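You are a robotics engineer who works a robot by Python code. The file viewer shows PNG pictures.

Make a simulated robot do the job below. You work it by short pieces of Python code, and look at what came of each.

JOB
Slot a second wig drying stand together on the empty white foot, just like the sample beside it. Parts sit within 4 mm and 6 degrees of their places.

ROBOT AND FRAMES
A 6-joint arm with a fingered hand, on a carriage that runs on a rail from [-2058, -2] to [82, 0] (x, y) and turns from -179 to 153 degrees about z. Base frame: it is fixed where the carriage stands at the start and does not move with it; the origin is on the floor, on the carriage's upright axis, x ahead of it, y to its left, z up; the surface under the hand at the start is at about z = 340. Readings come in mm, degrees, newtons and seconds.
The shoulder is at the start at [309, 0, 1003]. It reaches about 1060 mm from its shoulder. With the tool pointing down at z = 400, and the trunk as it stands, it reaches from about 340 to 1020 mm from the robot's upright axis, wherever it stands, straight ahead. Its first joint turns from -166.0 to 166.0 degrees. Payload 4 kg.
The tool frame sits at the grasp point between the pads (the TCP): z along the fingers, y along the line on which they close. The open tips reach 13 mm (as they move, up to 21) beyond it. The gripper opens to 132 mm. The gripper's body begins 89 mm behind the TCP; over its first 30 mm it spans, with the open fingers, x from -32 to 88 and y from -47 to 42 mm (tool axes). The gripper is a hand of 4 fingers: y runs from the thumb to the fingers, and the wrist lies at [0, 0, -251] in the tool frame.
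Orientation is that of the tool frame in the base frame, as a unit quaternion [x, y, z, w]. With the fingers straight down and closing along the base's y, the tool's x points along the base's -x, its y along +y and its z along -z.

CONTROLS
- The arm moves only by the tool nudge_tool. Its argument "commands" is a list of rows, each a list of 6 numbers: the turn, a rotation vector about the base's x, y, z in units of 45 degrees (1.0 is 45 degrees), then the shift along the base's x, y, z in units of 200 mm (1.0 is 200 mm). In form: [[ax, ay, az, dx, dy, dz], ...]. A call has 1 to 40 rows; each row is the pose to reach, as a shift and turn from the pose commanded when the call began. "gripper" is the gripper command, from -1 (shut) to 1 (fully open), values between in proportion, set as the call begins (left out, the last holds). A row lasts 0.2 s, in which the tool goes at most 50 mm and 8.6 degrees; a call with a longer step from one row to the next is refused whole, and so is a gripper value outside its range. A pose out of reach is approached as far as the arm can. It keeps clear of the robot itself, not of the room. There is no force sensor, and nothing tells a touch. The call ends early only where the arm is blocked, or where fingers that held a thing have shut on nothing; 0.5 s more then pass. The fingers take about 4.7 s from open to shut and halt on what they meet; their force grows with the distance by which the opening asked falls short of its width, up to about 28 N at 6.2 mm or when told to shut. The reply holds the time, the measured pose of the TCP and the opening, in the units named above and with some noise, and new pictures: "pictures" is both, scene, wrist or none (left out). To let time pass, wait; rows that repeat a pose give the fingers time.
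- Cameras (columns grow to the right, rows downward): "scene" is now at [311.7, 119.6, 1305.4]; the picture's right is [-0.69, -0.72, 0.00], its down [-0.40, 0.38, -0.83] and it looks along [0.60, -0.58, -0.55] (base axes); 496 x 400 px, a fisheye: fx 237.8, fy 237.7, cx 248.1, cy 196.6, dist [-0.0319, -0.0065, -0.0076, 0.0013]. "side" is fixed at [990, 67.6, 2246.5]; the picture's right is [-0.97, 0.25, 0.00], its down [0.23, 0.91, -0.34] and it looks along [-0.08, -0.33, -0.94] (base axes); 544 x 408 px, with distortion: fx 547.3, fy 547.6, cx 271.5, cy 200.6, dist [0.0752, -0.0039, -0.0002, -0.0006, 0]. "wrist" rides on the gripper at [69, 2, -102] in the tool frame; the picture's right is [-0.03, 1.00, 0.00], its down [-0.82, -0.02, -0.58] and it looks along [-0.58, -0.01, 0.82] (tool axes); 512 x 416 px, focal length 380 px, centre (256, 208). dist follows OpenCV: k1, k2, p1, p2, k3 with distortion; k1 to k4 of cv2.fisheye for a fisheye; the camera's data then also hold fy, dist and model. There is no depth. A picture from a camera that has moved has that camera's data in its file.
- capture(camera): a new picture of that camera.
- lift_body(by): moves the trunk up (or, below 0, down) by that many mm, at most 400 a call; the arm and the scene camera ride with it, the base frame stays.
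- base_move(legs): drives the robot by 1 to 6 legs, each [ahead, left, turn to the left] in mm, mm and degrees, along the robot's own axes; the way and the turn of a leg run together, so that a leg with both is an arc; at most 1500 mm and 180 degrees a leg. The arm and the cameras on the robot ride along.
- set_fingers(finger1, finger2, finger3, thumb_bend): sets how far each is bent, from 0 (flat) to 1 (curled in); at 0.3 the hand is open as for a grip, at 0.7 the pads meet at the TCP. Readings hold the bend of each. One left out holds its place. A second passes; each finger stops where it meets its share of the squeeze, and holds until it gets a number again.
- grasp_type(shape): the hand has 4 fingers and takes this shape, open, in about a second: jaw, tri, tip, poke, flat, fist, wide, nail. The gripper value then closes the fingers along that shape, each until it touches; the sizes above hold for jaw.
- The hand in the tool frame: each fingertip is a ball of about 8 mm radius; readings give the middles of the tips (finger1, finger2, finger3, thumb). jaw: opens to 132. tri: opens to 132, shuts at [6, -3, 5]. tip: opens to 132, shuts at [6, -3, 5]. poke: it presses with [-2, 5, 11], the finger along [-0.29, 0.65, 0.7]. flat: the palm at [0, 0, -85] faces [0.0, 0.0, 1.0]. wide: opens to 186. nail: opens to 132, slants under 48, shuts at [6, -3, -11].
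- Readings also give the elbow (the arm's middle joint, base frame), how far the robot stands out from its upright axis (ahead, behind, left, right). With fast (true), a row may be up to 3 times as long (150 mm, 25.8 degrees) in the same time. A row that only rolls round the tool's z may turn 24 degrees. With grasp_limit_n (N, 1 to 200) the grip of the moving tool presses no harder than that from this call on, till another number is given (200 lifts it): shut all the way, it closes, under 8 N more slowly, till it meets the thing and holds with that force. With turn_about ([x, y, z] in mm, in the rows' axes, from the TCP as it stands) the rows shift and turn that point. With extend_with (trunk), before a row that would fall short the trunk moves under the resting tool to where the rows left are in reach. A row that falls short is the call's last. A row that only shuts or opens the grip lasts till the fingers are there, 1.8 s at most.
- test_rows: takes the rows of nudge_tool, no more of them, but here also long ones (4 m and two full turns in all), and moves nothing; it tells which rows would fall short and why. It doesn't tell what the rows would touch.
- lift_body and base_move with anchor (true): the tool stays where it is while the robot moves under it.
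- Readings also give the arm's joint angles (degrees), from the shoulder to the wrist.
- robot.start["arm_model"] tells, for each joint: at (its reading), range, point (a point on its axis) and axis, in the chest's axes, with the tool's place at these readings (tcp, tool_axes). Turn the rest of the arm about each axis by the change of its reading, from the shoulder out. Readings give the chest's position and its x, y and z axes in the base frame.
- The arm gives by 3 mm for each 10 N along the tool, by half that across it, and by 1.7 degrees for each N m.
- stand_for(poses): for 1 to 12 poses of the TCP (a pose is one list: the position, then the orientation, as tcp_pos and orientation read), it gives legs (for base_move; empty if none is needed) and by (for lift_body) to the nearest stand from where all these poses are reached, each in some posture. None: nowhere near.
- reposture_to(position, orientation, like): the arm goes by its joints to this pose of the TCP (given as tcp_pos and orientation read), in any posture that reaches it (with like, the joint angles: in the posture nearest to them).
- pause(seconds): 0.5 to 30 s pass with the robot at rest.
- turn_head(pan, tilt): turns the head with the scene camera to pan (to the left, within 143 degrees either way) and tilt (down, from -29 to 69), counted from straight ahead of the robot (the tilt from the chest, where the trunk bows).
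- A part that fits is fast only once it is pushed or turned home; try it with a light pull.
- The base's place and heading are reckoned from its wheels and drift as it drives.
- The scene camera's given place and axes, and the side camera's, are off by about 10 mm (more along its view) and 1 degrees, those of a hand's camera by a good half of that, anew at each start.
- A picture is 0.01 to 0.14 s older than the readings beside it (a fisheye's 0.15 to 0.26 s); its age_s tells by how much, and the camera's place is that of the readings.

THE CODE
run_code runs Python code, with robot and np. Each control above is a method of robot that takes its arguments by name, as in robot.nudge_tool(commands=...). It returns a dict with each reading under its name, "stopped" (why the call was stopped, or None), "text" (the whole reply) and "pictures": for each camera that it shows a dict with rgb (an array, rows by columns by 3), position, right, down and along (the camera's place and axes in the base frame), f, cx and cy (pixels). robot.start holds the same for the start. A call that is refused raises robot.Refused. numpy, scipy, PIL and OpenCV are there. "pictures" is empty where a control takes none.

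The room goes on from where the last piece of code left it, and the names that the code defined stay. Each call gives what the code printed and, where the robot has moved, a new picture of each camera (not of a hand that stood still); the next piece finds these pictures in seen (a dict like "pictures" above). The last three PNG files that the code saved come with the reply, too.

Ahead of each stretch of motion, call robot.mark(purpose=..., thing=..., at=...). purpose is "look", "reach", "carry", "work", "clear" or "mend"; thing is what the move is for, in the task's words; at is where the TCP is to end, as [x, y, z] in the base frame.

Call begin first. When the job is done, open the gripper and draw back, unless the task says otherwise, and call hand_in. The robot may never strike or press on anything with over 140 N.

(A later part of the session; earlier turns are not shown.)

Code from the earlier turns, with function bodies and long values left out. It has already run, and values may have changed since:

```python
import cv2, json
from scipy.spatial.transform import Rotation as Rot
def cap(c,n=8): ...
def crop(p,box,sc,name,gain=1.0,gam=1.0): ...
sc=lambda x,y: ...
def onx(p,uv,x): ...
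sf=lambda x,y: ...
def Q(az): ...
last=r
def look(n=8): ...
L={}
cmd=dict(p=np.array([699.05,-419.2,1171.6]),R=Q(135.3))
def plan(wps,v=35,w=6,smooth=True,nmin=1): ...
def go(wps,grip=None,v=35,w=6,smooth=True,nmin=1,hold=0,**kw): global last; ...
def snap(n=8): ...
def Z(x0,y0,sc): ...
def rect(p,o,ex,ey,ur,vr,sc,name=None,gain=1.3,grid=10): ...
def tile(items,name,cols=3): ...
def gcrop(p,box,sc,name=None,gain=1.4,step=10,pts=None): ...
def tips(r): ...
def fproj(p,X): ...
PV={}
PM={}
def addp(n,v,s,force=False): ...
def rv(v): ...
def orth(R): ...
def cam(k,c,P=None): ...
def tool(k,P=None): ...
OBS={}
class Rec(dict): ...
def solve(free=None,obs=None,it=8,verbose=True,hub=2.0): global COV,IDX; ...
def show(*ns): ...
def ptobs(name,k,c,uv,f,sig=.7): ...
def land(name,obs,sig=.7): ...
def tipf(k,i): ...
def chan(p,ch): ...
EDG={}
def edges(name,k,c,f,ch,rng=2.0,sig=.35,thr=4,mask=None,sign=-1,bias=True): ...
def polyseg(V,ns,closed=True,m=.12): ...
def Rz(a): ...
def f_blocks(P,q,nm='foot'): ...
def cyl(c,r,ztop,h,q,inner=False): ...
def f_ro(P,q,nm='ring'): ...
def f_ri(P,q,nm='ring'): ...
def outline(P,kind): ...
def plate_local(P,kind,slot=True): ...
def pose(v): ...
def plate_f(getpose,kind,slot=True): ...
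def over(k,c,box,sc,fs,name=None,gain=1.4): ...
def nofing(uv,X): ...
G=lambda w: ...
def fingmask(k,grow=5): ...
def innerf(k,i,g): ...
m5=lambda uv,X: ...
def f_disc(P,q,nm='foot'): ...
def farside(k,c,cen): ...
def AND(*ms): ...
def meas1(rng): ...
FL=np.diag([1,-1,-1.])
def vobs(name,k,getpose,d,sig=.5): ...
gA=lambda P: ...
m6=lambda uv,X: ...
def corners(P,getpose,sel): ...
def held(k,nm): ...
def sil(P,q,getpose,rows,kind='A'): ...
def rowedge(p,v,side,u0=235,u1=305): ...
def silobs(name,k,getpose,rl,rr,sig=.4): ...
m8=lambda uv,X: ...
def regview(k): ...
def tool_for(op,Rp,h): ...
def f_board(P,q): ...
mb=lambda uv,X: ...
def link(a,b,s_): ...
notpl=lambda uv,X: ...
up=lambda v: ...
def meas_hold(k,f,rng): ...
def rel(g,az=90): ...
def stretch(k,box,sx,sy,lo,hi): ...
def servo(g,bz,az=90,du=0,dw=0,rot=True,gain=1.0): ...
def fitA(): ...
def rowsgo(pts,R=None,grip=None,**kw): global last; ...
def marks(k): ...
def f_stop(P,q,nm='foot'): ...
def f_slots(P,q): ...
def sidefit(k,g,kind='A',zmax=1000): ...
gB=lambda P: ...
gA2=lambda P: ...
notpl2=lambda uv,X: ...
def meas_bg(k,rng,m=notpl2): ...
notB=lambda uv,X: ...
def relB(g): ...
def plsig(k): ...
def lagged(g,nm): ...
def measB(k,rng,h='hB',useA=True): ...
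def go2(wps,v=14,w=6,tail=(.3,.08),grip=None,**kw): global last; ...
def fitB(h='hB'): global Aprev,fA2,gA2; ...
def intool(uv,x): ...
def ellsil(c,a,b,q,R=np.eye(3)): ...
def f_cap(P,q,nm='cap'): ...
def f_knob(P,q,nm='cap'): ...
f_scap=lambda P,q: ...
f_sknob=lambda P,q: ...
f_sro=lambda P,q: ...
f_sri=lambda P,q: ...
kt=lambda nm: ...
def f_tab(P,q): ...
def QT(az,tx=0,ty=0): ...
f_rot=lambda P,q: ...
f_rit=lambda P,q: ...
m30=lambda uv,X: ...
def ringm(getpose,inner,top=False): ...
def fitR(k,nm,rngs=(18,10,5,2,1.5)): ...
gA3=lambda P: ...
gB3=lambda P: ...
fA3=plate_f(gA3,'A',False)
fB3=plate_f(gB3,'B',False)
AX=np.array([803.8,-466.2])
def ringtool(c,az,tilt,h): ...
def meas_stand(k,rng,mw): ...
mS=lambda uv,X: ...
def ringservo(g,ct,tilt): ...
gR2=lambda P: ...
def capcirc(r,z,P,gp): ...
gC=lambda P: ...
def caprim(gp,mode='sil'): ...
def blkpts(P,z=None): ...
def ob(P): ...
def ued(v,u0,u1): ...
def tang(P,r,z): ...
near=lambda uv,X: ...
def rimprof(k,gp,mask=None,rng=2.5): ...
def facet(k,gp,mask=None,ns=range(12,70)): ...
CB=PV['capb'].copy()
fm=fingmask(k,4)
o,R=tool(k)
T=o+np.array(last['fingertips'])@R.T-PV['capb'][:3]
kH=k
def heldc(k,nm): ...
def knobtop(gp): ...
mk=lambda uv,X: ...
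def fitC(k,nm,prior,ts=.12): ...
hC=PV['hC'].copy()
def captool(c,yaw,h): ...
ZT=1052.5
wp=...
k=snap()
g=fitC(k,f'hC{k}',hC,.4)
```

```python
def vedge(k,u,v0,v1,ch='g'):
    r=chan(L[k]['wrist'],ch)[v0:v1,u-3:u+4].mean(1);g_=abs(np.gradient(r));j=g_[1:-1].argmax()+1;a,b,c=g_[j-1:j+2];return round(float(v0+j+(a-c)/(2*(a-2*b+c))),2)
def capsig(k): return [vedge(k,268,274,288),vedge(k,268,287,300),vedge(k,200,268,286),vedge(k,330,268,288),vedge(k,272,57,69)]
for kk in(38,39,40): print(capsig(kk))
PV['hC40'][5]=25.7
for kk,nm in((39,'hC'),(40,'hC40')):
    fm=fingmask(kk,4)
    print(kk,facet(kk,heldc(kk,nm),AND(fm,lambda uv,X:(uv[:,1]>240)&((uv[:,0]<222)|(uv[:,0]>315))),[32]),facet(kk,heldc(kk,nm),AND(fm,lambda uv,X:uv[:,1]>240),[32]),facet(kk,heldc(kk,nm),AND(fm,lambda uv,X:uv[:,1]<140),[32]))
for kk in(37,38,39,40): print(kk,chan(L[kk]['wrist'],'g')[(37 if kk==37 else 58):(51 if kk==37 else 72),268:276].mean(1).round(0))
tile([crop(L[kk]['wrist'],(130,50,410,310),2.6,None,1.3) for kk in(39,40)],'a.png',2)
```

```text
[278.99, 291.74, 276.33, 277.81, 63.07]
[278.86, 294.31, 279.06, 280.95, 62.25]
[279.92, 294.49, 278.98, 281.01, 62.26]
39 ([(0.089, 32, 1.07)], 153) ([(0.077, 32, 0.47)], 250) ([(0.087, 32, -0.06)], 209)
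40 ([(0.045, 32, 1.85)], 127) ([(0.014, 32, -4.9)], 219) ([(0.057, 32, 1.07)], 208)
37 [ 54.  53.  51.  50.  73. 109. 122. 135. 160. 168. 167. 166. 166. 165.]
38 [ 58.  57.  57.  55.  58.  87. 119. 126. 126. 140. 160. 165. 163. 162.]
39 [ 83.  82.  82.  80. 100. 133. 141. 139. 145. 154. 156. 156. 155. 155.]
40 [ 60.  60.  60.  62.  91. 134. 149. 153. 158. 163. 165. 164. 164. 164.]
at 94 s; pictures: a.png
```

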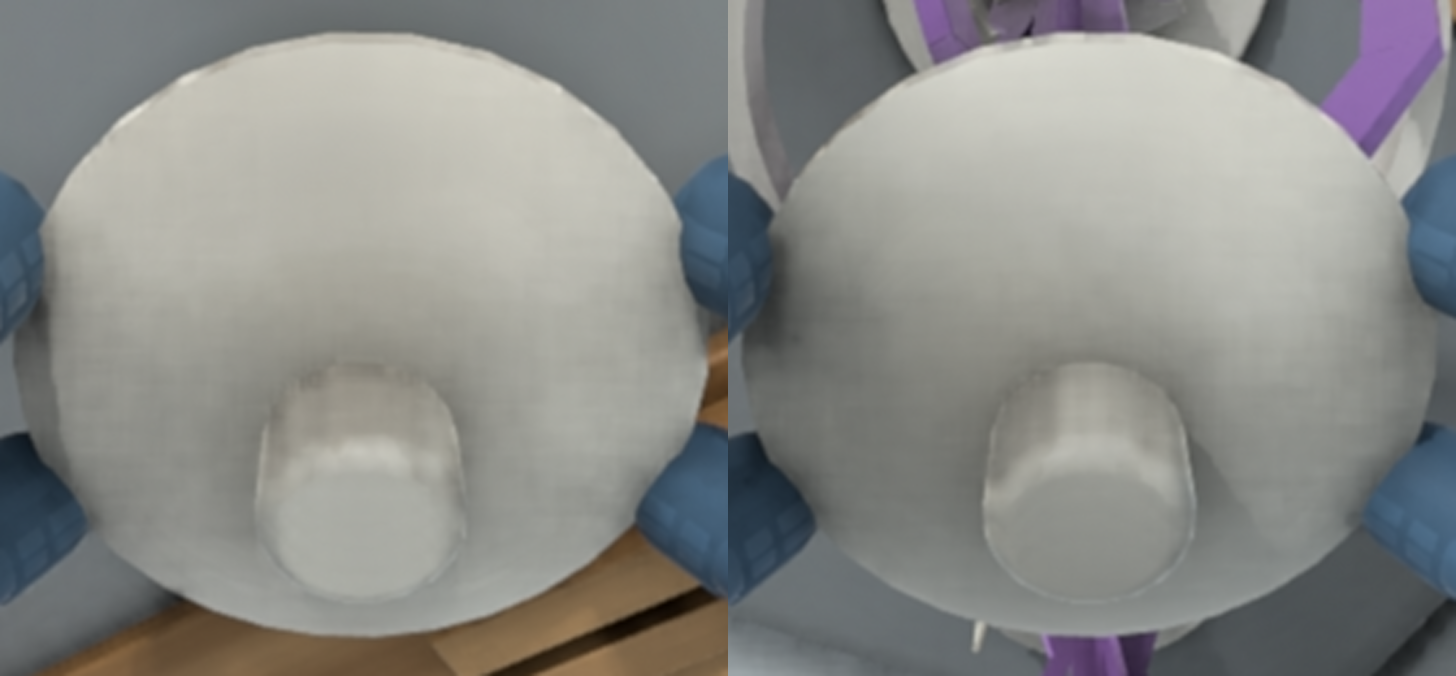

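```python
addp('hCf',[-1.05,.12,5.9,.08,-.5,26.0],1e-3,True)
def measS(k,rng,an,bn):
    g=heldc(k,'hCf');q=cam(k,'wrist');poly=fproj(q,caprim(g)(PV,q)[0]).astype(np.float32);fm=fingmask(k,4)
    outcap=lambda uv,X:np.array([cv2.pointPolygonTest(poly,(float(u),float(v)),True)<-4 for u,v in np.clip(uv,-999,999)])
    pur=chan(L[k]['wrist'],'pur');mp=cv2.dilate((pur>12).astype(np.uint8),np.ones((5,5),np.uint8));mn=cv2.dilate((pur<6).astype(np.uint8),np.ones((7,7),np.uint8))
    at=lambda m,uv:m[np.clip(uv[:,1].round().astype(int),0,415),np.clip(uv[:,0].round().astype(int),0,511)]
    base=AND(outcap,up(110),fm);notp=lambda uv,X:at(mp,uv)==0
    for n_,kind in((an,'A'),(bn,'B')): edges('S'+kind,k,'wrist',plate_f((lambda P,n_=n_:pose(P[n_])),kind,False),'pur',rng,.5,thr=6,mask=AND(base,lambda uv,X:(at(mn,uv)>0)&(X[:,2]>803)))
    edges('disc',k,'wrist',f_disc,'lum',rng,.5,thr=10,mask=AND(base,notp));edges('blk',k,'wrist',f_blocks,'lum',1.2,.5,thr=6,mask=AND(base,notp),sign=0,bias=False)
    edges('board',k,'wrist',f_board,'wood',rng,.5,thr=8,mask=AND(base,lambda uv,X:(uv[:,0]>415)&(X[:,0]<975)))
    edges('tab',k,'wrist',f_tab,'lum',rng,1,thr=8,sign=0,bias=False,mask=up(110))
    edges('sro',k,'wrist',f_sro,'g',rng,1,thr=12,mask=lambda uv,X:uv[:,1]<370)
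def fitS(k,pa,pb,sig=3):
    an,bn=f'SA{k}',f'SB{k}'
    for n_,p_ in((an,pa),(bn,pb)):
        addp(n_,PV[p_],[sig,sig,.25,1.5,1.5,.3],True);PM[n_][2]=ZT;PM[n_][5]=142.5 if n_==an else 52.4
        def seat(P,n_=n_):
            o,R=pose(P[n_]);return ((o-R[:,2]*267)[:2]-P['foot'][:2])/.35
        OBS['seat'+n_]=seat
    OBS[f'lnk{k}']=lambda P:(P[an][:3]-P[bn][:3])/[.3,.3,.15]
    for rng in(3,2,1.5): measS(k,rng,an,bn);solve([an,bn,f'n_wrist_{k}'],verbose=rng<2)
    show(an,bn,f'n_wrist_{k}');return capoff(k)
def capoff(k,h='hCf',pr=True):
    an,bn=f'SA{k}',f'SB{k}'
    def F_(P):
        c,Rc=heldc(k,h)(P);b=c-Rc[:,2]*11.6;oa,Ra=pose(P[an]);ob_,Rb=pose(P[bn]);y=np.degrees(np.arctan2(Rc[1,0],Rc[0,0]))
        return np.array([(b-oa)@Ra[:,1],(b-ob_)@Rb[:,1],b[2]-(oa[2]+ob_[2])/2,y-P[an][5],y-90-P[bn][5]])
    v=F_(PV);J=np.zeros((5,len(COV)))
    for n_,sl in IDX.items():
        for j in range(len(PV[n_])): PV[n_][j]+=1e-4;J[:,sl.start+j]=(F_(PV)-v)/1e-4;PV[n_][j]-=1e-4
    if pr: print('cap off wA,wB,gap,yawA,yawB',v,'+-',np.sqrt(np.diag(J@COV@J.T)),'tilt',np.degrees(heldc(k,h)(PV)[1][:2,2]),'tool-cmd',tool(k)[0]-L[k]['cmd']['p'])
    return v
v=fitS(40,'A_29','B_29')
gcrop(L[40]['wrist'],(170,0,430,125),5,'a.png',1.4,0,np.vstack([EDG['SA@wrist40'],EDG['SB@wrist40']]));
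over(40,'wrist',(170,0,430,125),5,[plate_f(lambda P:pose(P['SA40']),'A',False),plate_f(lambda P:pose(P['SB40']),'B',False)],'b.png');
```

```text
{'hC40@wrist40': 0.4, 'hC40kn@wrist40': 0.2, 'seatSA40': 0.6, 'seatSB40': 0.5, 'lnk40': 0.9, 'SA@wrist40': 0.3, 'SB@wrist40': 0.5, 'disc@wrist40': 0.3, 'blk@wrist40': 0.7, 'board@wrist40': 0.1, 'tab@wrist40': 0.5, 'sro@wrist40': 0.2}
SA40 [ 803.55 -465.42 1052.54    0.05    0.08  142.71] +- [0.43 0.51 0.18 0.09 0.14 0.21]
SB40 [ 804.   -465.26 1052.54   -0.03    0.14   52.49] +- [0.4  0.44 0.18 0.1  0.11 0.2 ]
n_wrist_40 [-1.22  0.46  0.81 -0.01 -0.15 -0.06] +- [0.36 0.44 0.23 0.09 0.07 0.04]
cap off wA,wB,gap,yawA,yawB [-0.36 -0.08  4.41  0.31  0.53] +- [0.2  0.24 0.26 0.21 0.2 ] tilt [-0.07 -0.  ] tool-cmd [ 0.25  0.76 -0.91]
at 94 s; pictures: a.png, b.png
```

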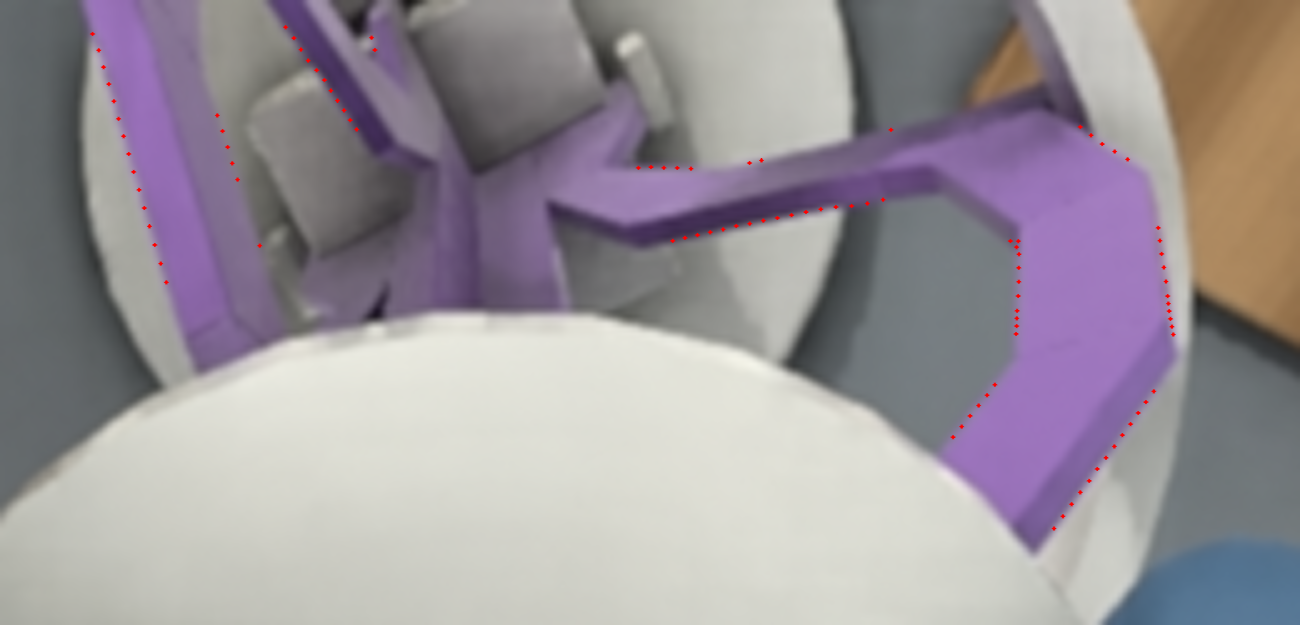

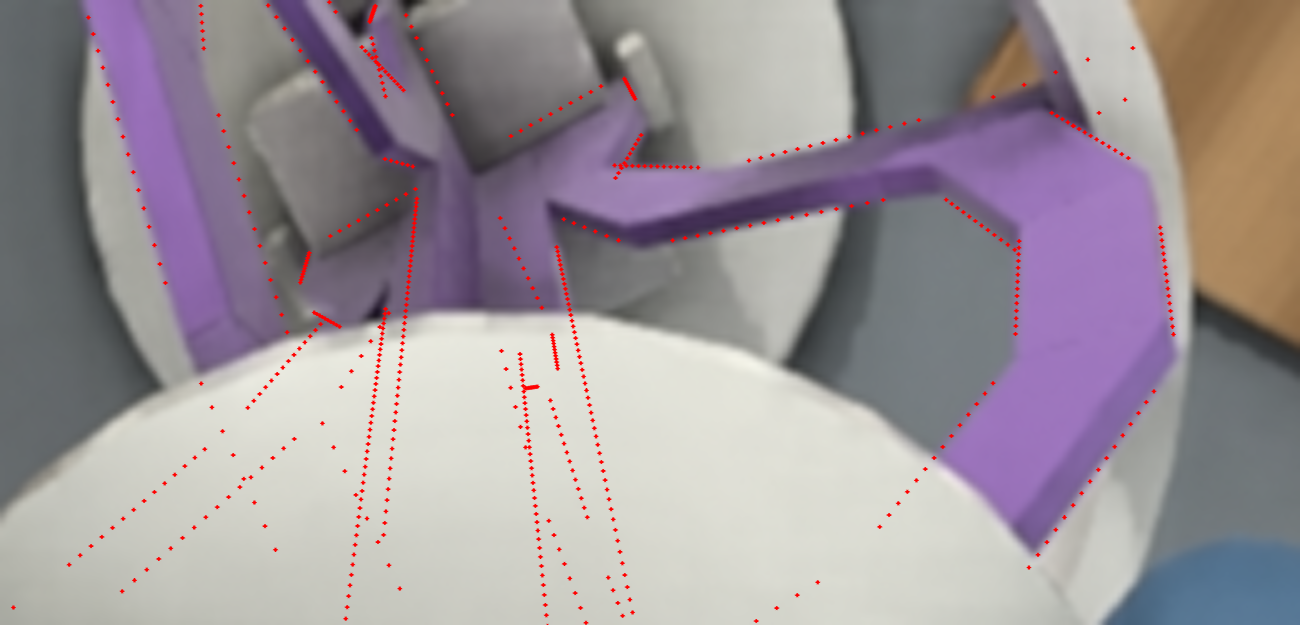

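```python
robot.mark(purpose='work',thing='slot the cap onto the crossed plates',at=[803,-465,1058])
p=cmd['p'].copy();eA=Rz(142.5)[:,1];eB=Rz(52.5)[:,1]
rowsgo([p+[0,0,-2.5],p+[0,0,-5],p+[0,0,-7.2],p+[0,0,-8]],R=Rot.from_euler('z',-.4,degrees=True)*cmd['R'])
def chk():
    k=snap();regview(k);PV[f'n_wrist_{k}'][:]=PV[f'n_wrist_{k-1}']*.6;v=fitS(k,f'SA{k-1}',f'SB{k-1}',1.5);print(capsig(k))
    tile([crop(L[k]['wrist'],(100,0,440,310),2.6,None,1.3),crop(L[k]['scene'],(245,145,320,245),8,None,1.4)],'a.png',2);return k,v
k,v=chk()
```

```text
stopped None tcp [802.7, -464.7, 1067.7] err [-0.5   0.57  0.33] w 68.8 t 94.8 [[18.3, 42.6, 5.2], [-17.2, 42.8, 5.3], [-18.6, -42.4, 5.3], [19.2, -42.0, 5.0]]
view 41
{'seatSA41': 0.4, 'seatSB41': 0.3, 'lnk41': 0.6, 'SA@wrist41': 0.3, 'SB@wrist41': 0.4, 'disc@wrist41': 0.4, 'blk@wrist41': 0.7, 'board@wrist41': 0.2, 'tab@wrist41': 0.5, 'sro@wrist41': 0.1}
SA41 [ 802.93 -465.08 1052.52    0.06    0.24  142.72] +- [0.39 0.46 0.18 0.08 0.13 0.19]
SB41 [ 803.17 -464.91 1052.52   -0.23    0.12   52.24] +- [0.38 0.41 0.18 0.1  0.1  0.18]
n_wrist_41 [-0.18  0.43 -0.07  0.01 -0.04  0.1 ] +- [0.34 0.4  0.21 0.08 0.06 0.04]
cap off wA,wB,gap,yawA,yawB [ 0.35  0.24 -3.63 -0.22  0.26] +- [0.17 0.22 0.25 0.19 0.18] tilt [-0.05 -0.04] tool-cmd [-1.17  0.82 -0.97]
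[282.0, 294.65, 279.11, 281.08, 62.27]
at 95 s; pictures: scene, wrist, side, a.png
```

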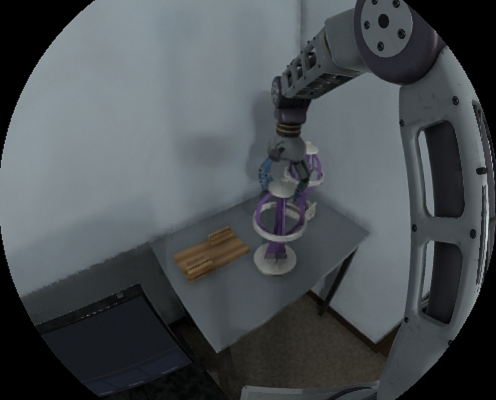

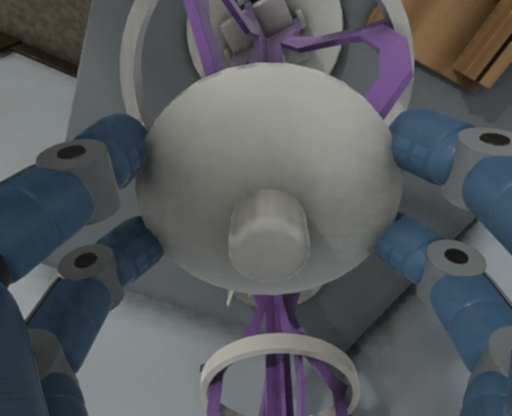

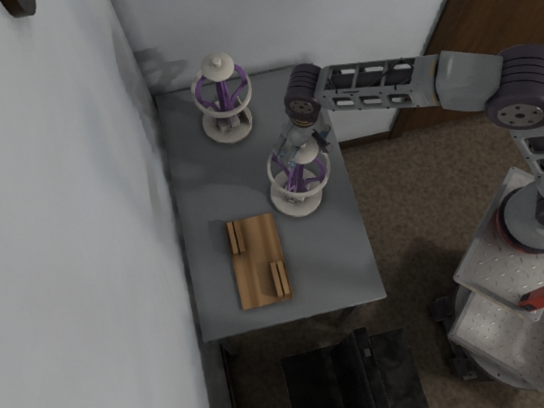

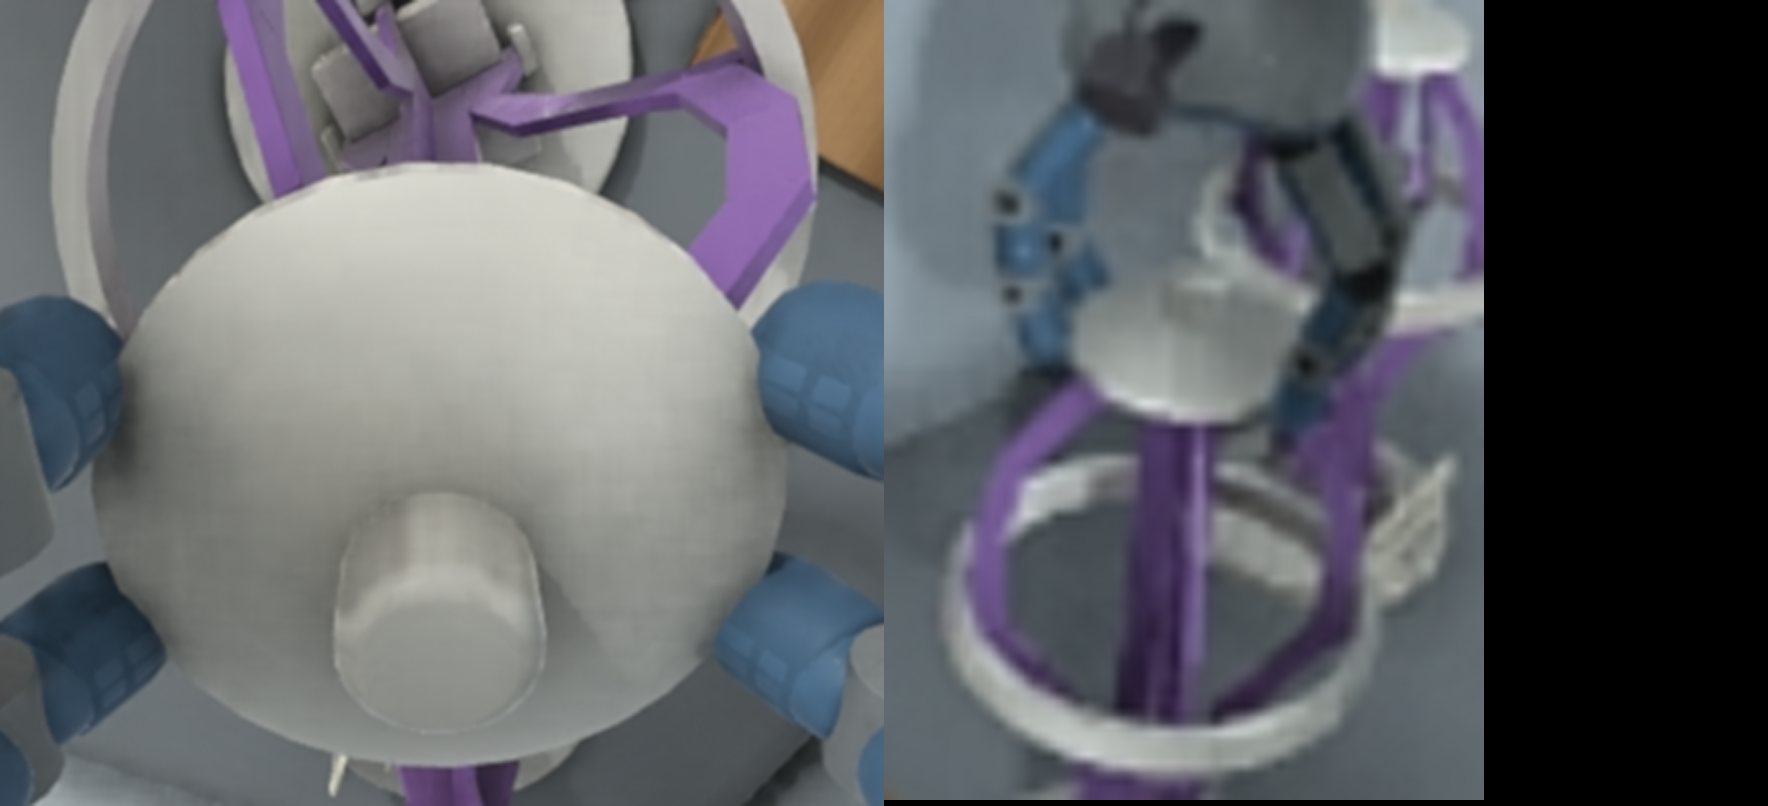

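```python
p=cmd['p'].copy()
rowsgo([p+[.1,-.3,-4],p+[.2,-.6,-8],p+[.2,-.7,-10.2],p+[.2,-.7,-11]])
k,v=chk();g=fitC(k,f'hC{k}',PV['hCf'],.4);PV[f'hC{k}'][5]=26;print(g(PV)[0],capoff(k,f'hC{k}',False))
```

```text
stopped None tcp [803.5, -465.7, 1057.6] err [0.1  0.27 1.23] w 68.8 t 95.9 [[18.3, 42.6, 5.2], [-17.2, 42.8, 5.3], [-18.6, -42.4, 5.3], [19.2, -42.0, 5.0]]
view 42
{'seatSA42': 0.4, 'seatSB42': 0.2, 'lnk42': 0.5, 'SA@wrist42': 0.3, 'SB@wrist42': 0.5, 'disc@wrist42': 0.3, 'blk@wrist42': 0.6, 'board@wrist42': 1.1, 'tab@wrist42': 0.4, 'sro@wrist42': 0.1}
SA42 [ 803.14 -465.36 1052.54    0.05    0.16  142.64] +- [0.37 0.44 0.18 0.08 0.12 0.19]
SB42 [ 803.35 -465.18 1052.55   -0.2     0.11   52.31] +- [0.38 0.4  0.18 0.1  0.1  0.18]
n_wrist_42 [-0.02  0.45 -0.27 -0.01 -0.06  0.07] +- [0.31 0.38 0.21 0.08 0.06 0.04]
cap off wA,wB,gap,yawA,yawB [  0.37   0.2  -12.21  -0.14   0.19] +- [0.16 0.22 0.24 0.19 0.17] tilt [-0.18  0.05] tool-cmd [-1.19  1.22  1.48]
[282.94, 295.0, 279.62, 281.91, 62.53]
hC42 [-0.99  0.22  5.36  0.17 -0.36 25.32] +- [0.06 0.05 0.11 0.14 0.15 0.  ]
([(0.052, 32, -0.68)], 482) [0.4, 0.19]
[ 802.85 -465.5  1052.48] [  0.26   0.24 -11.66  -0.14   0.19]
at 96 s; pictures: scene, wrist, side, a.png
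```

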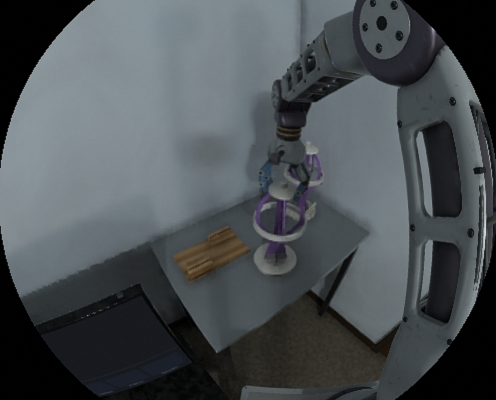

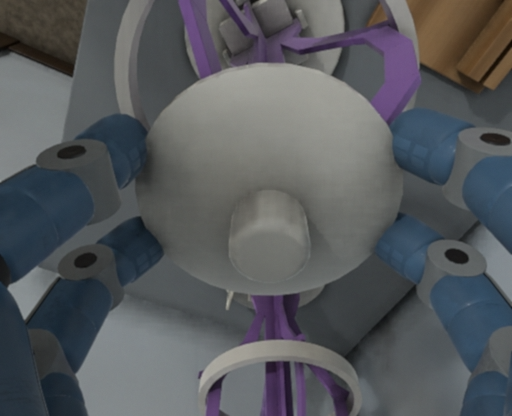

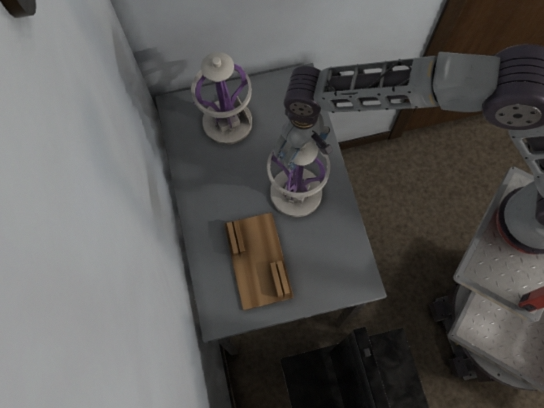

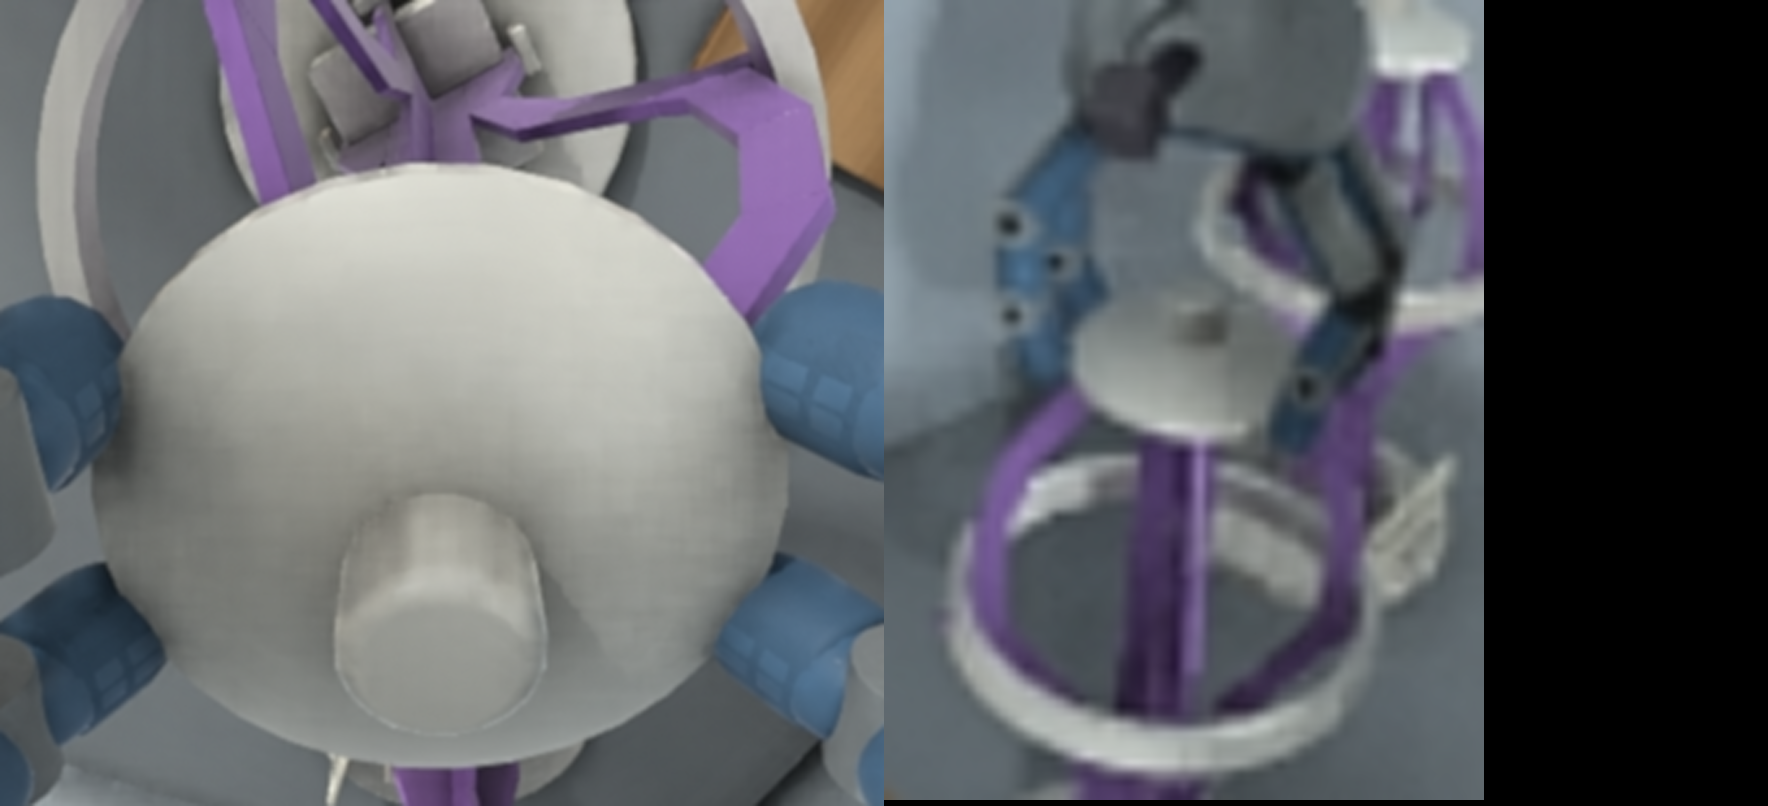

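```python
robot.mark(purpose='clear',thing='finished wig stand',at=[720,-380,1170])
p=cmd['p'].copy()
rowsgo([p+[0,0,1.5],p+[0,0,2.2],p+[0,0,2.6],p+[0,0,4],p+[0,0,12],p+[0,0,30],p+[-2,2,52],p+[-14,14,76],p+[-36,37,96],p+[-60,62,108],p+[-77,79,113],p+[-82,85,114],p+[-83,86,114]],grip=1)
k=snap();regview(k);kF=k
addp('capF',[803.5,-465.8,1052.5,0,0,142.5],[5,5,5,2,2,.01],True);gCF=lambda P:pose(P['capF'])
addp('capE',[803.5,-465.8,1056],[5,5,5],True);f_capE=lambda P,q:f_cap(P,q,'capE')
addp('ring3',[803.8,-466,955,0,0,0],[5,5,10,5,5,.01],True);gR3=lambda P:pose(P['ring3'])
addp('footF',PV['foot'],[5,5,.01,.01],True)
for rng in(2,1.5):
    for c in('side','scene'):
        for i in(0,1): edges(f'R3{i}',k,c,ringm(gR3,i),'g',rng,.6,thr=10)
        edges('capE',k,c,f_capE,'g',rng,.4,thr=8);edges('discF',k,c,lambda P,q:f_disc(P,q,'footF'),'lum',1.5,.5,thr=10,mask=lambda uv,X:abs(uv[:,0]-uv[:,0].mean())>18)
    solve(['capE','ring3','footF'],verbose=False)
show('capE','scap','ring3','sring','footF','foot')
tile([over(k,'scene',(235,130,345,280),6,[f_capE,ringm(gR3,0)]),crop(L[k]['scene'],(235,130,345,280),6,None,1.4)],'a.png',2)
crop(L[k]['side'],(150,30,400,330),4,'b.png',1.4);over(k,'wrist',(0,0,512,416),2.3,[caprim(gCF),ringm(gR3,0),f_disc],'c.png',1.2);
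```

```text
stopped None tcp [722.0, -378.7, 1170.3] err [ 1.6   1.27 -0.07] w 131.1 t 98.9 [[17.3, 73.7, 5.9], [-17.2, 74.0, 4.7], [-17.7, -73.7, 5.6], [19.6, -74.8, 4.8]]
view 43
capE [ 802.87 -466.4  1055.74] +- [0.17 0.23 0.3 ]
scap [ 948.32 -736.81 1055.96] +- 
ring3 [ 803.73 -466.31  954.99   -1.09    0.21   -0.  ] +- [0.18 0.25 0.4  0.35 0.33 0.01]
sring [ 948.37 -737.    954.95] +- 
footF [ 803.47 -465.7   799.05   52.15] +- [0.28 0.39 0.01 0.01]
foot [ 803.68 -466.15  799.05   52.15] +-
at 99 s; pictures: scene, wrist, side, a.png, b.png, c.png
```

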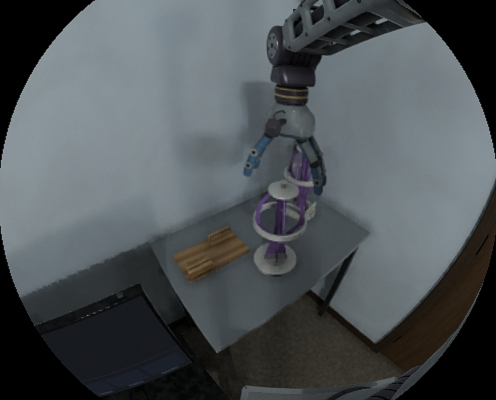

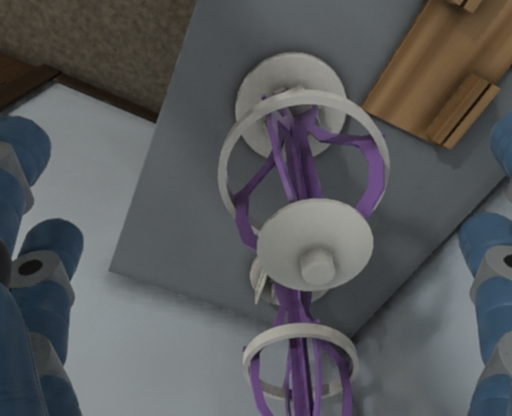

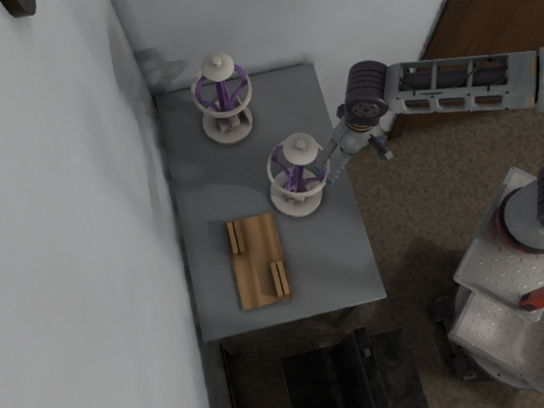

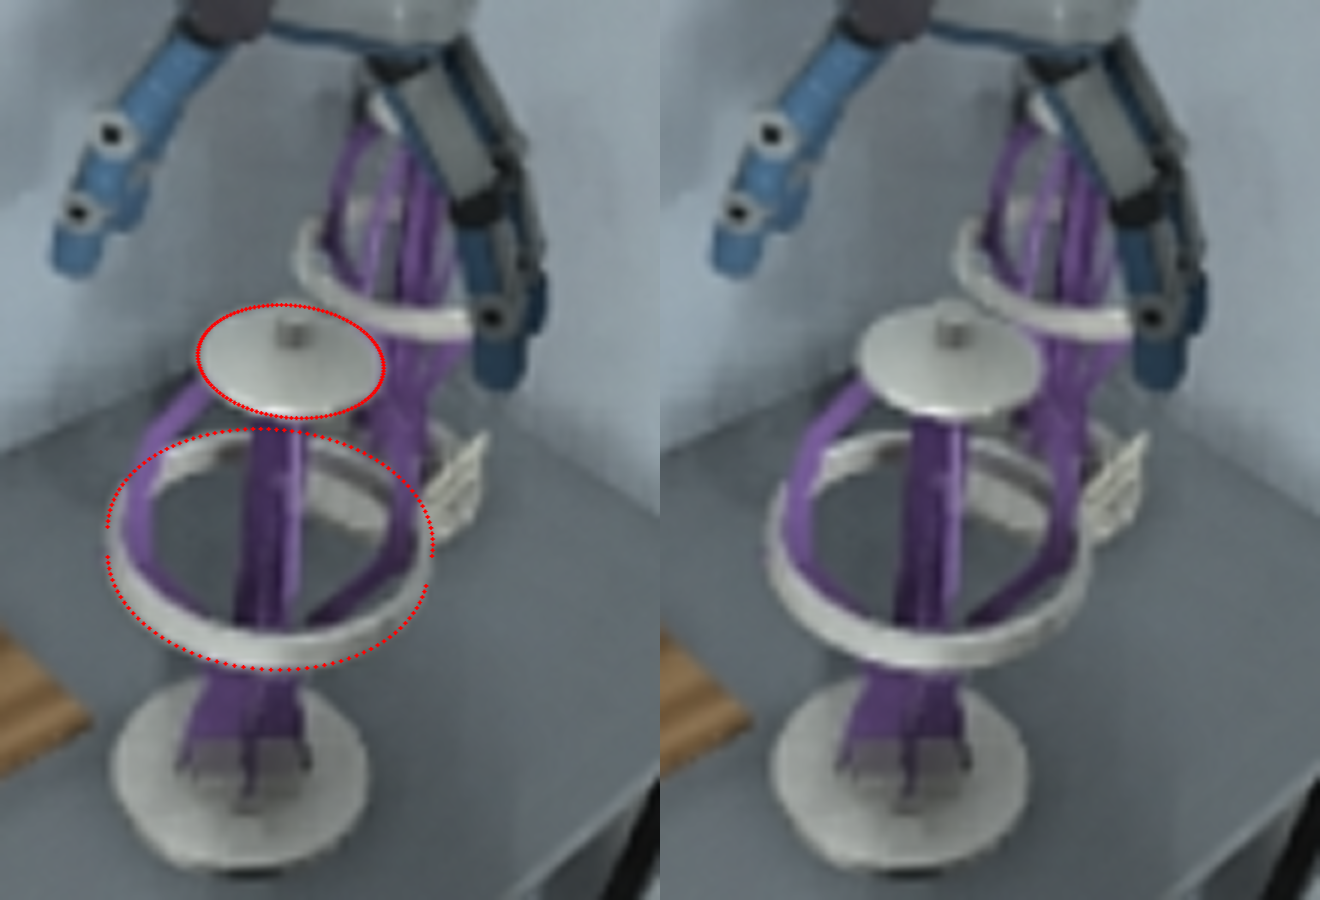

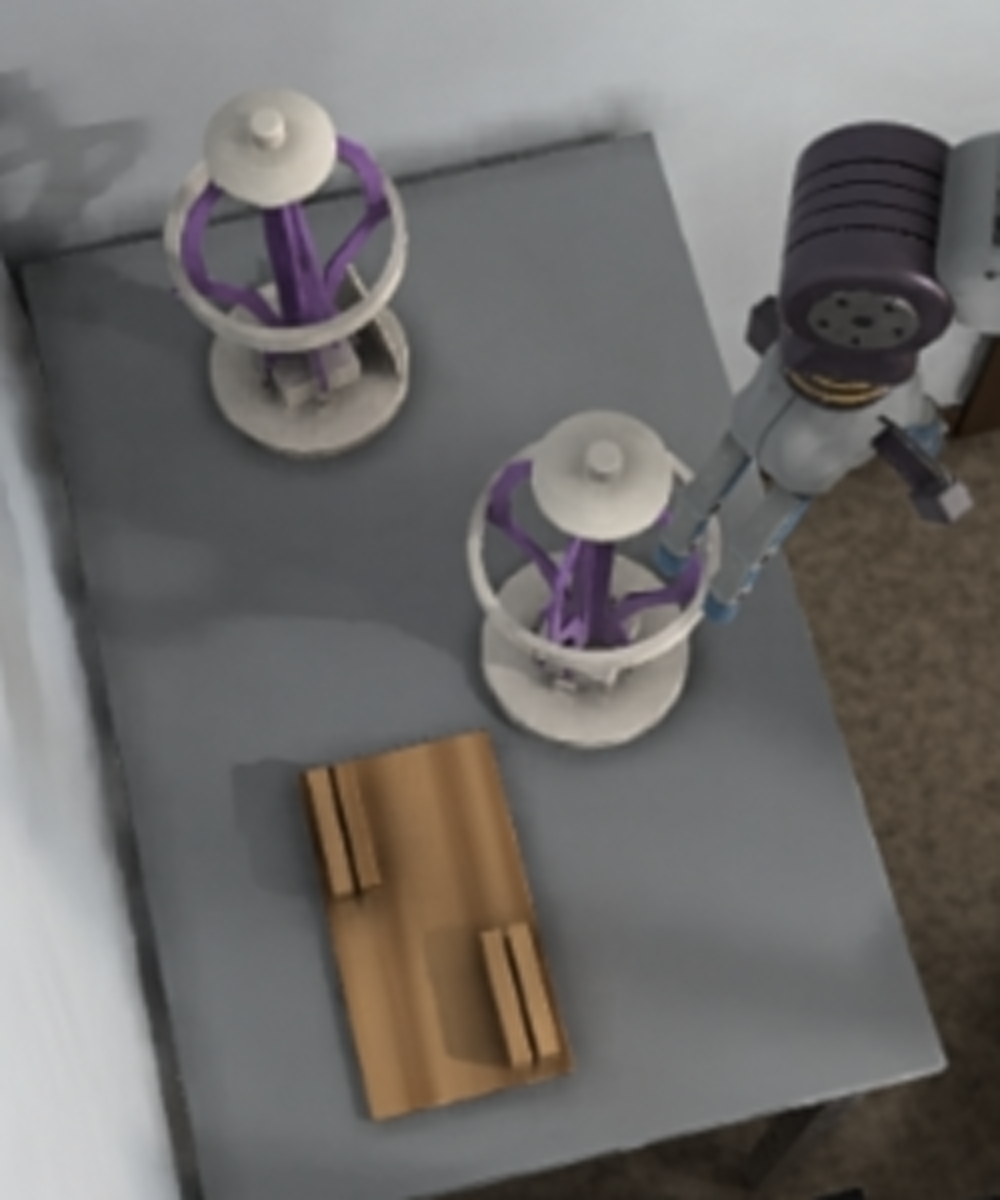

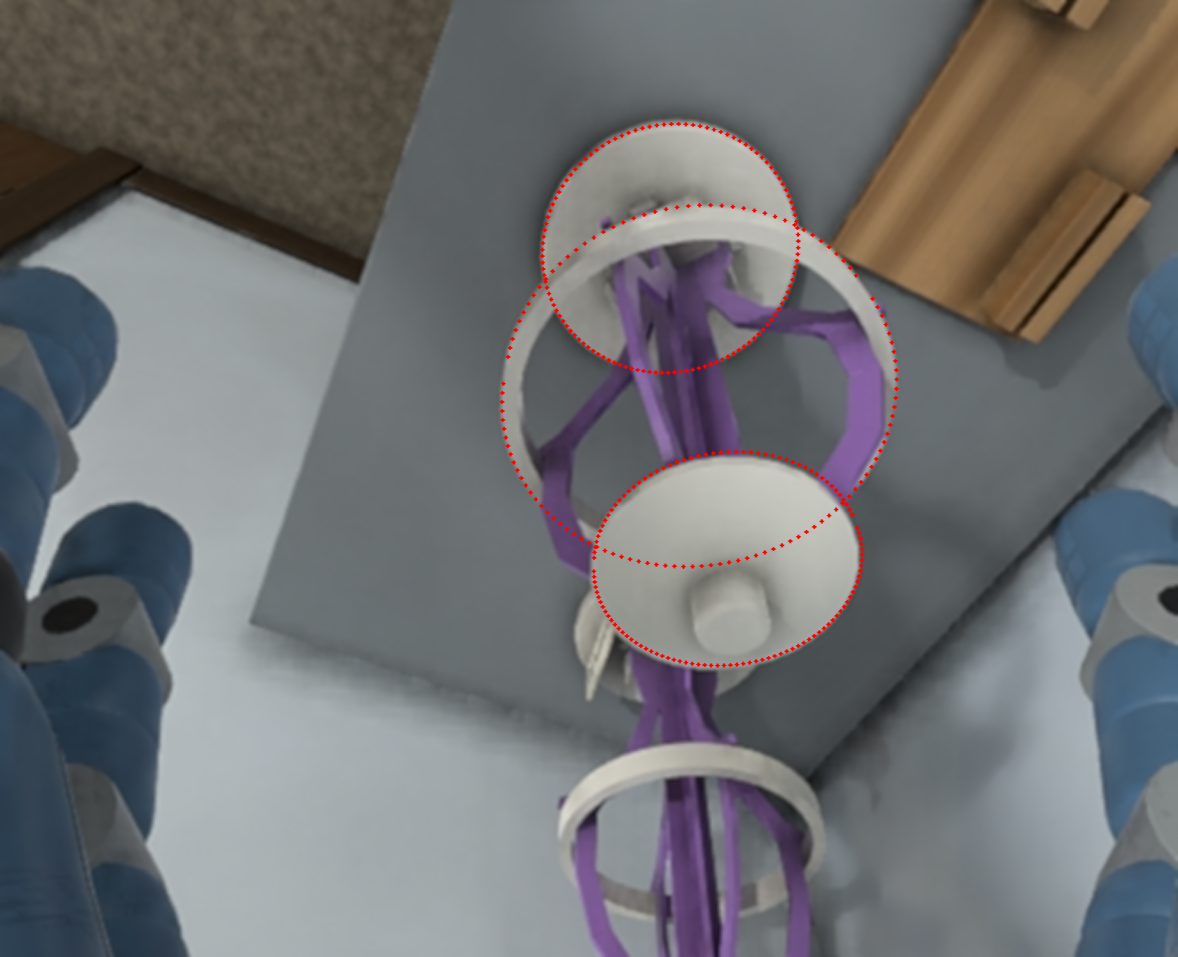

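Request:
hand_in()

```text
Handed in.
```

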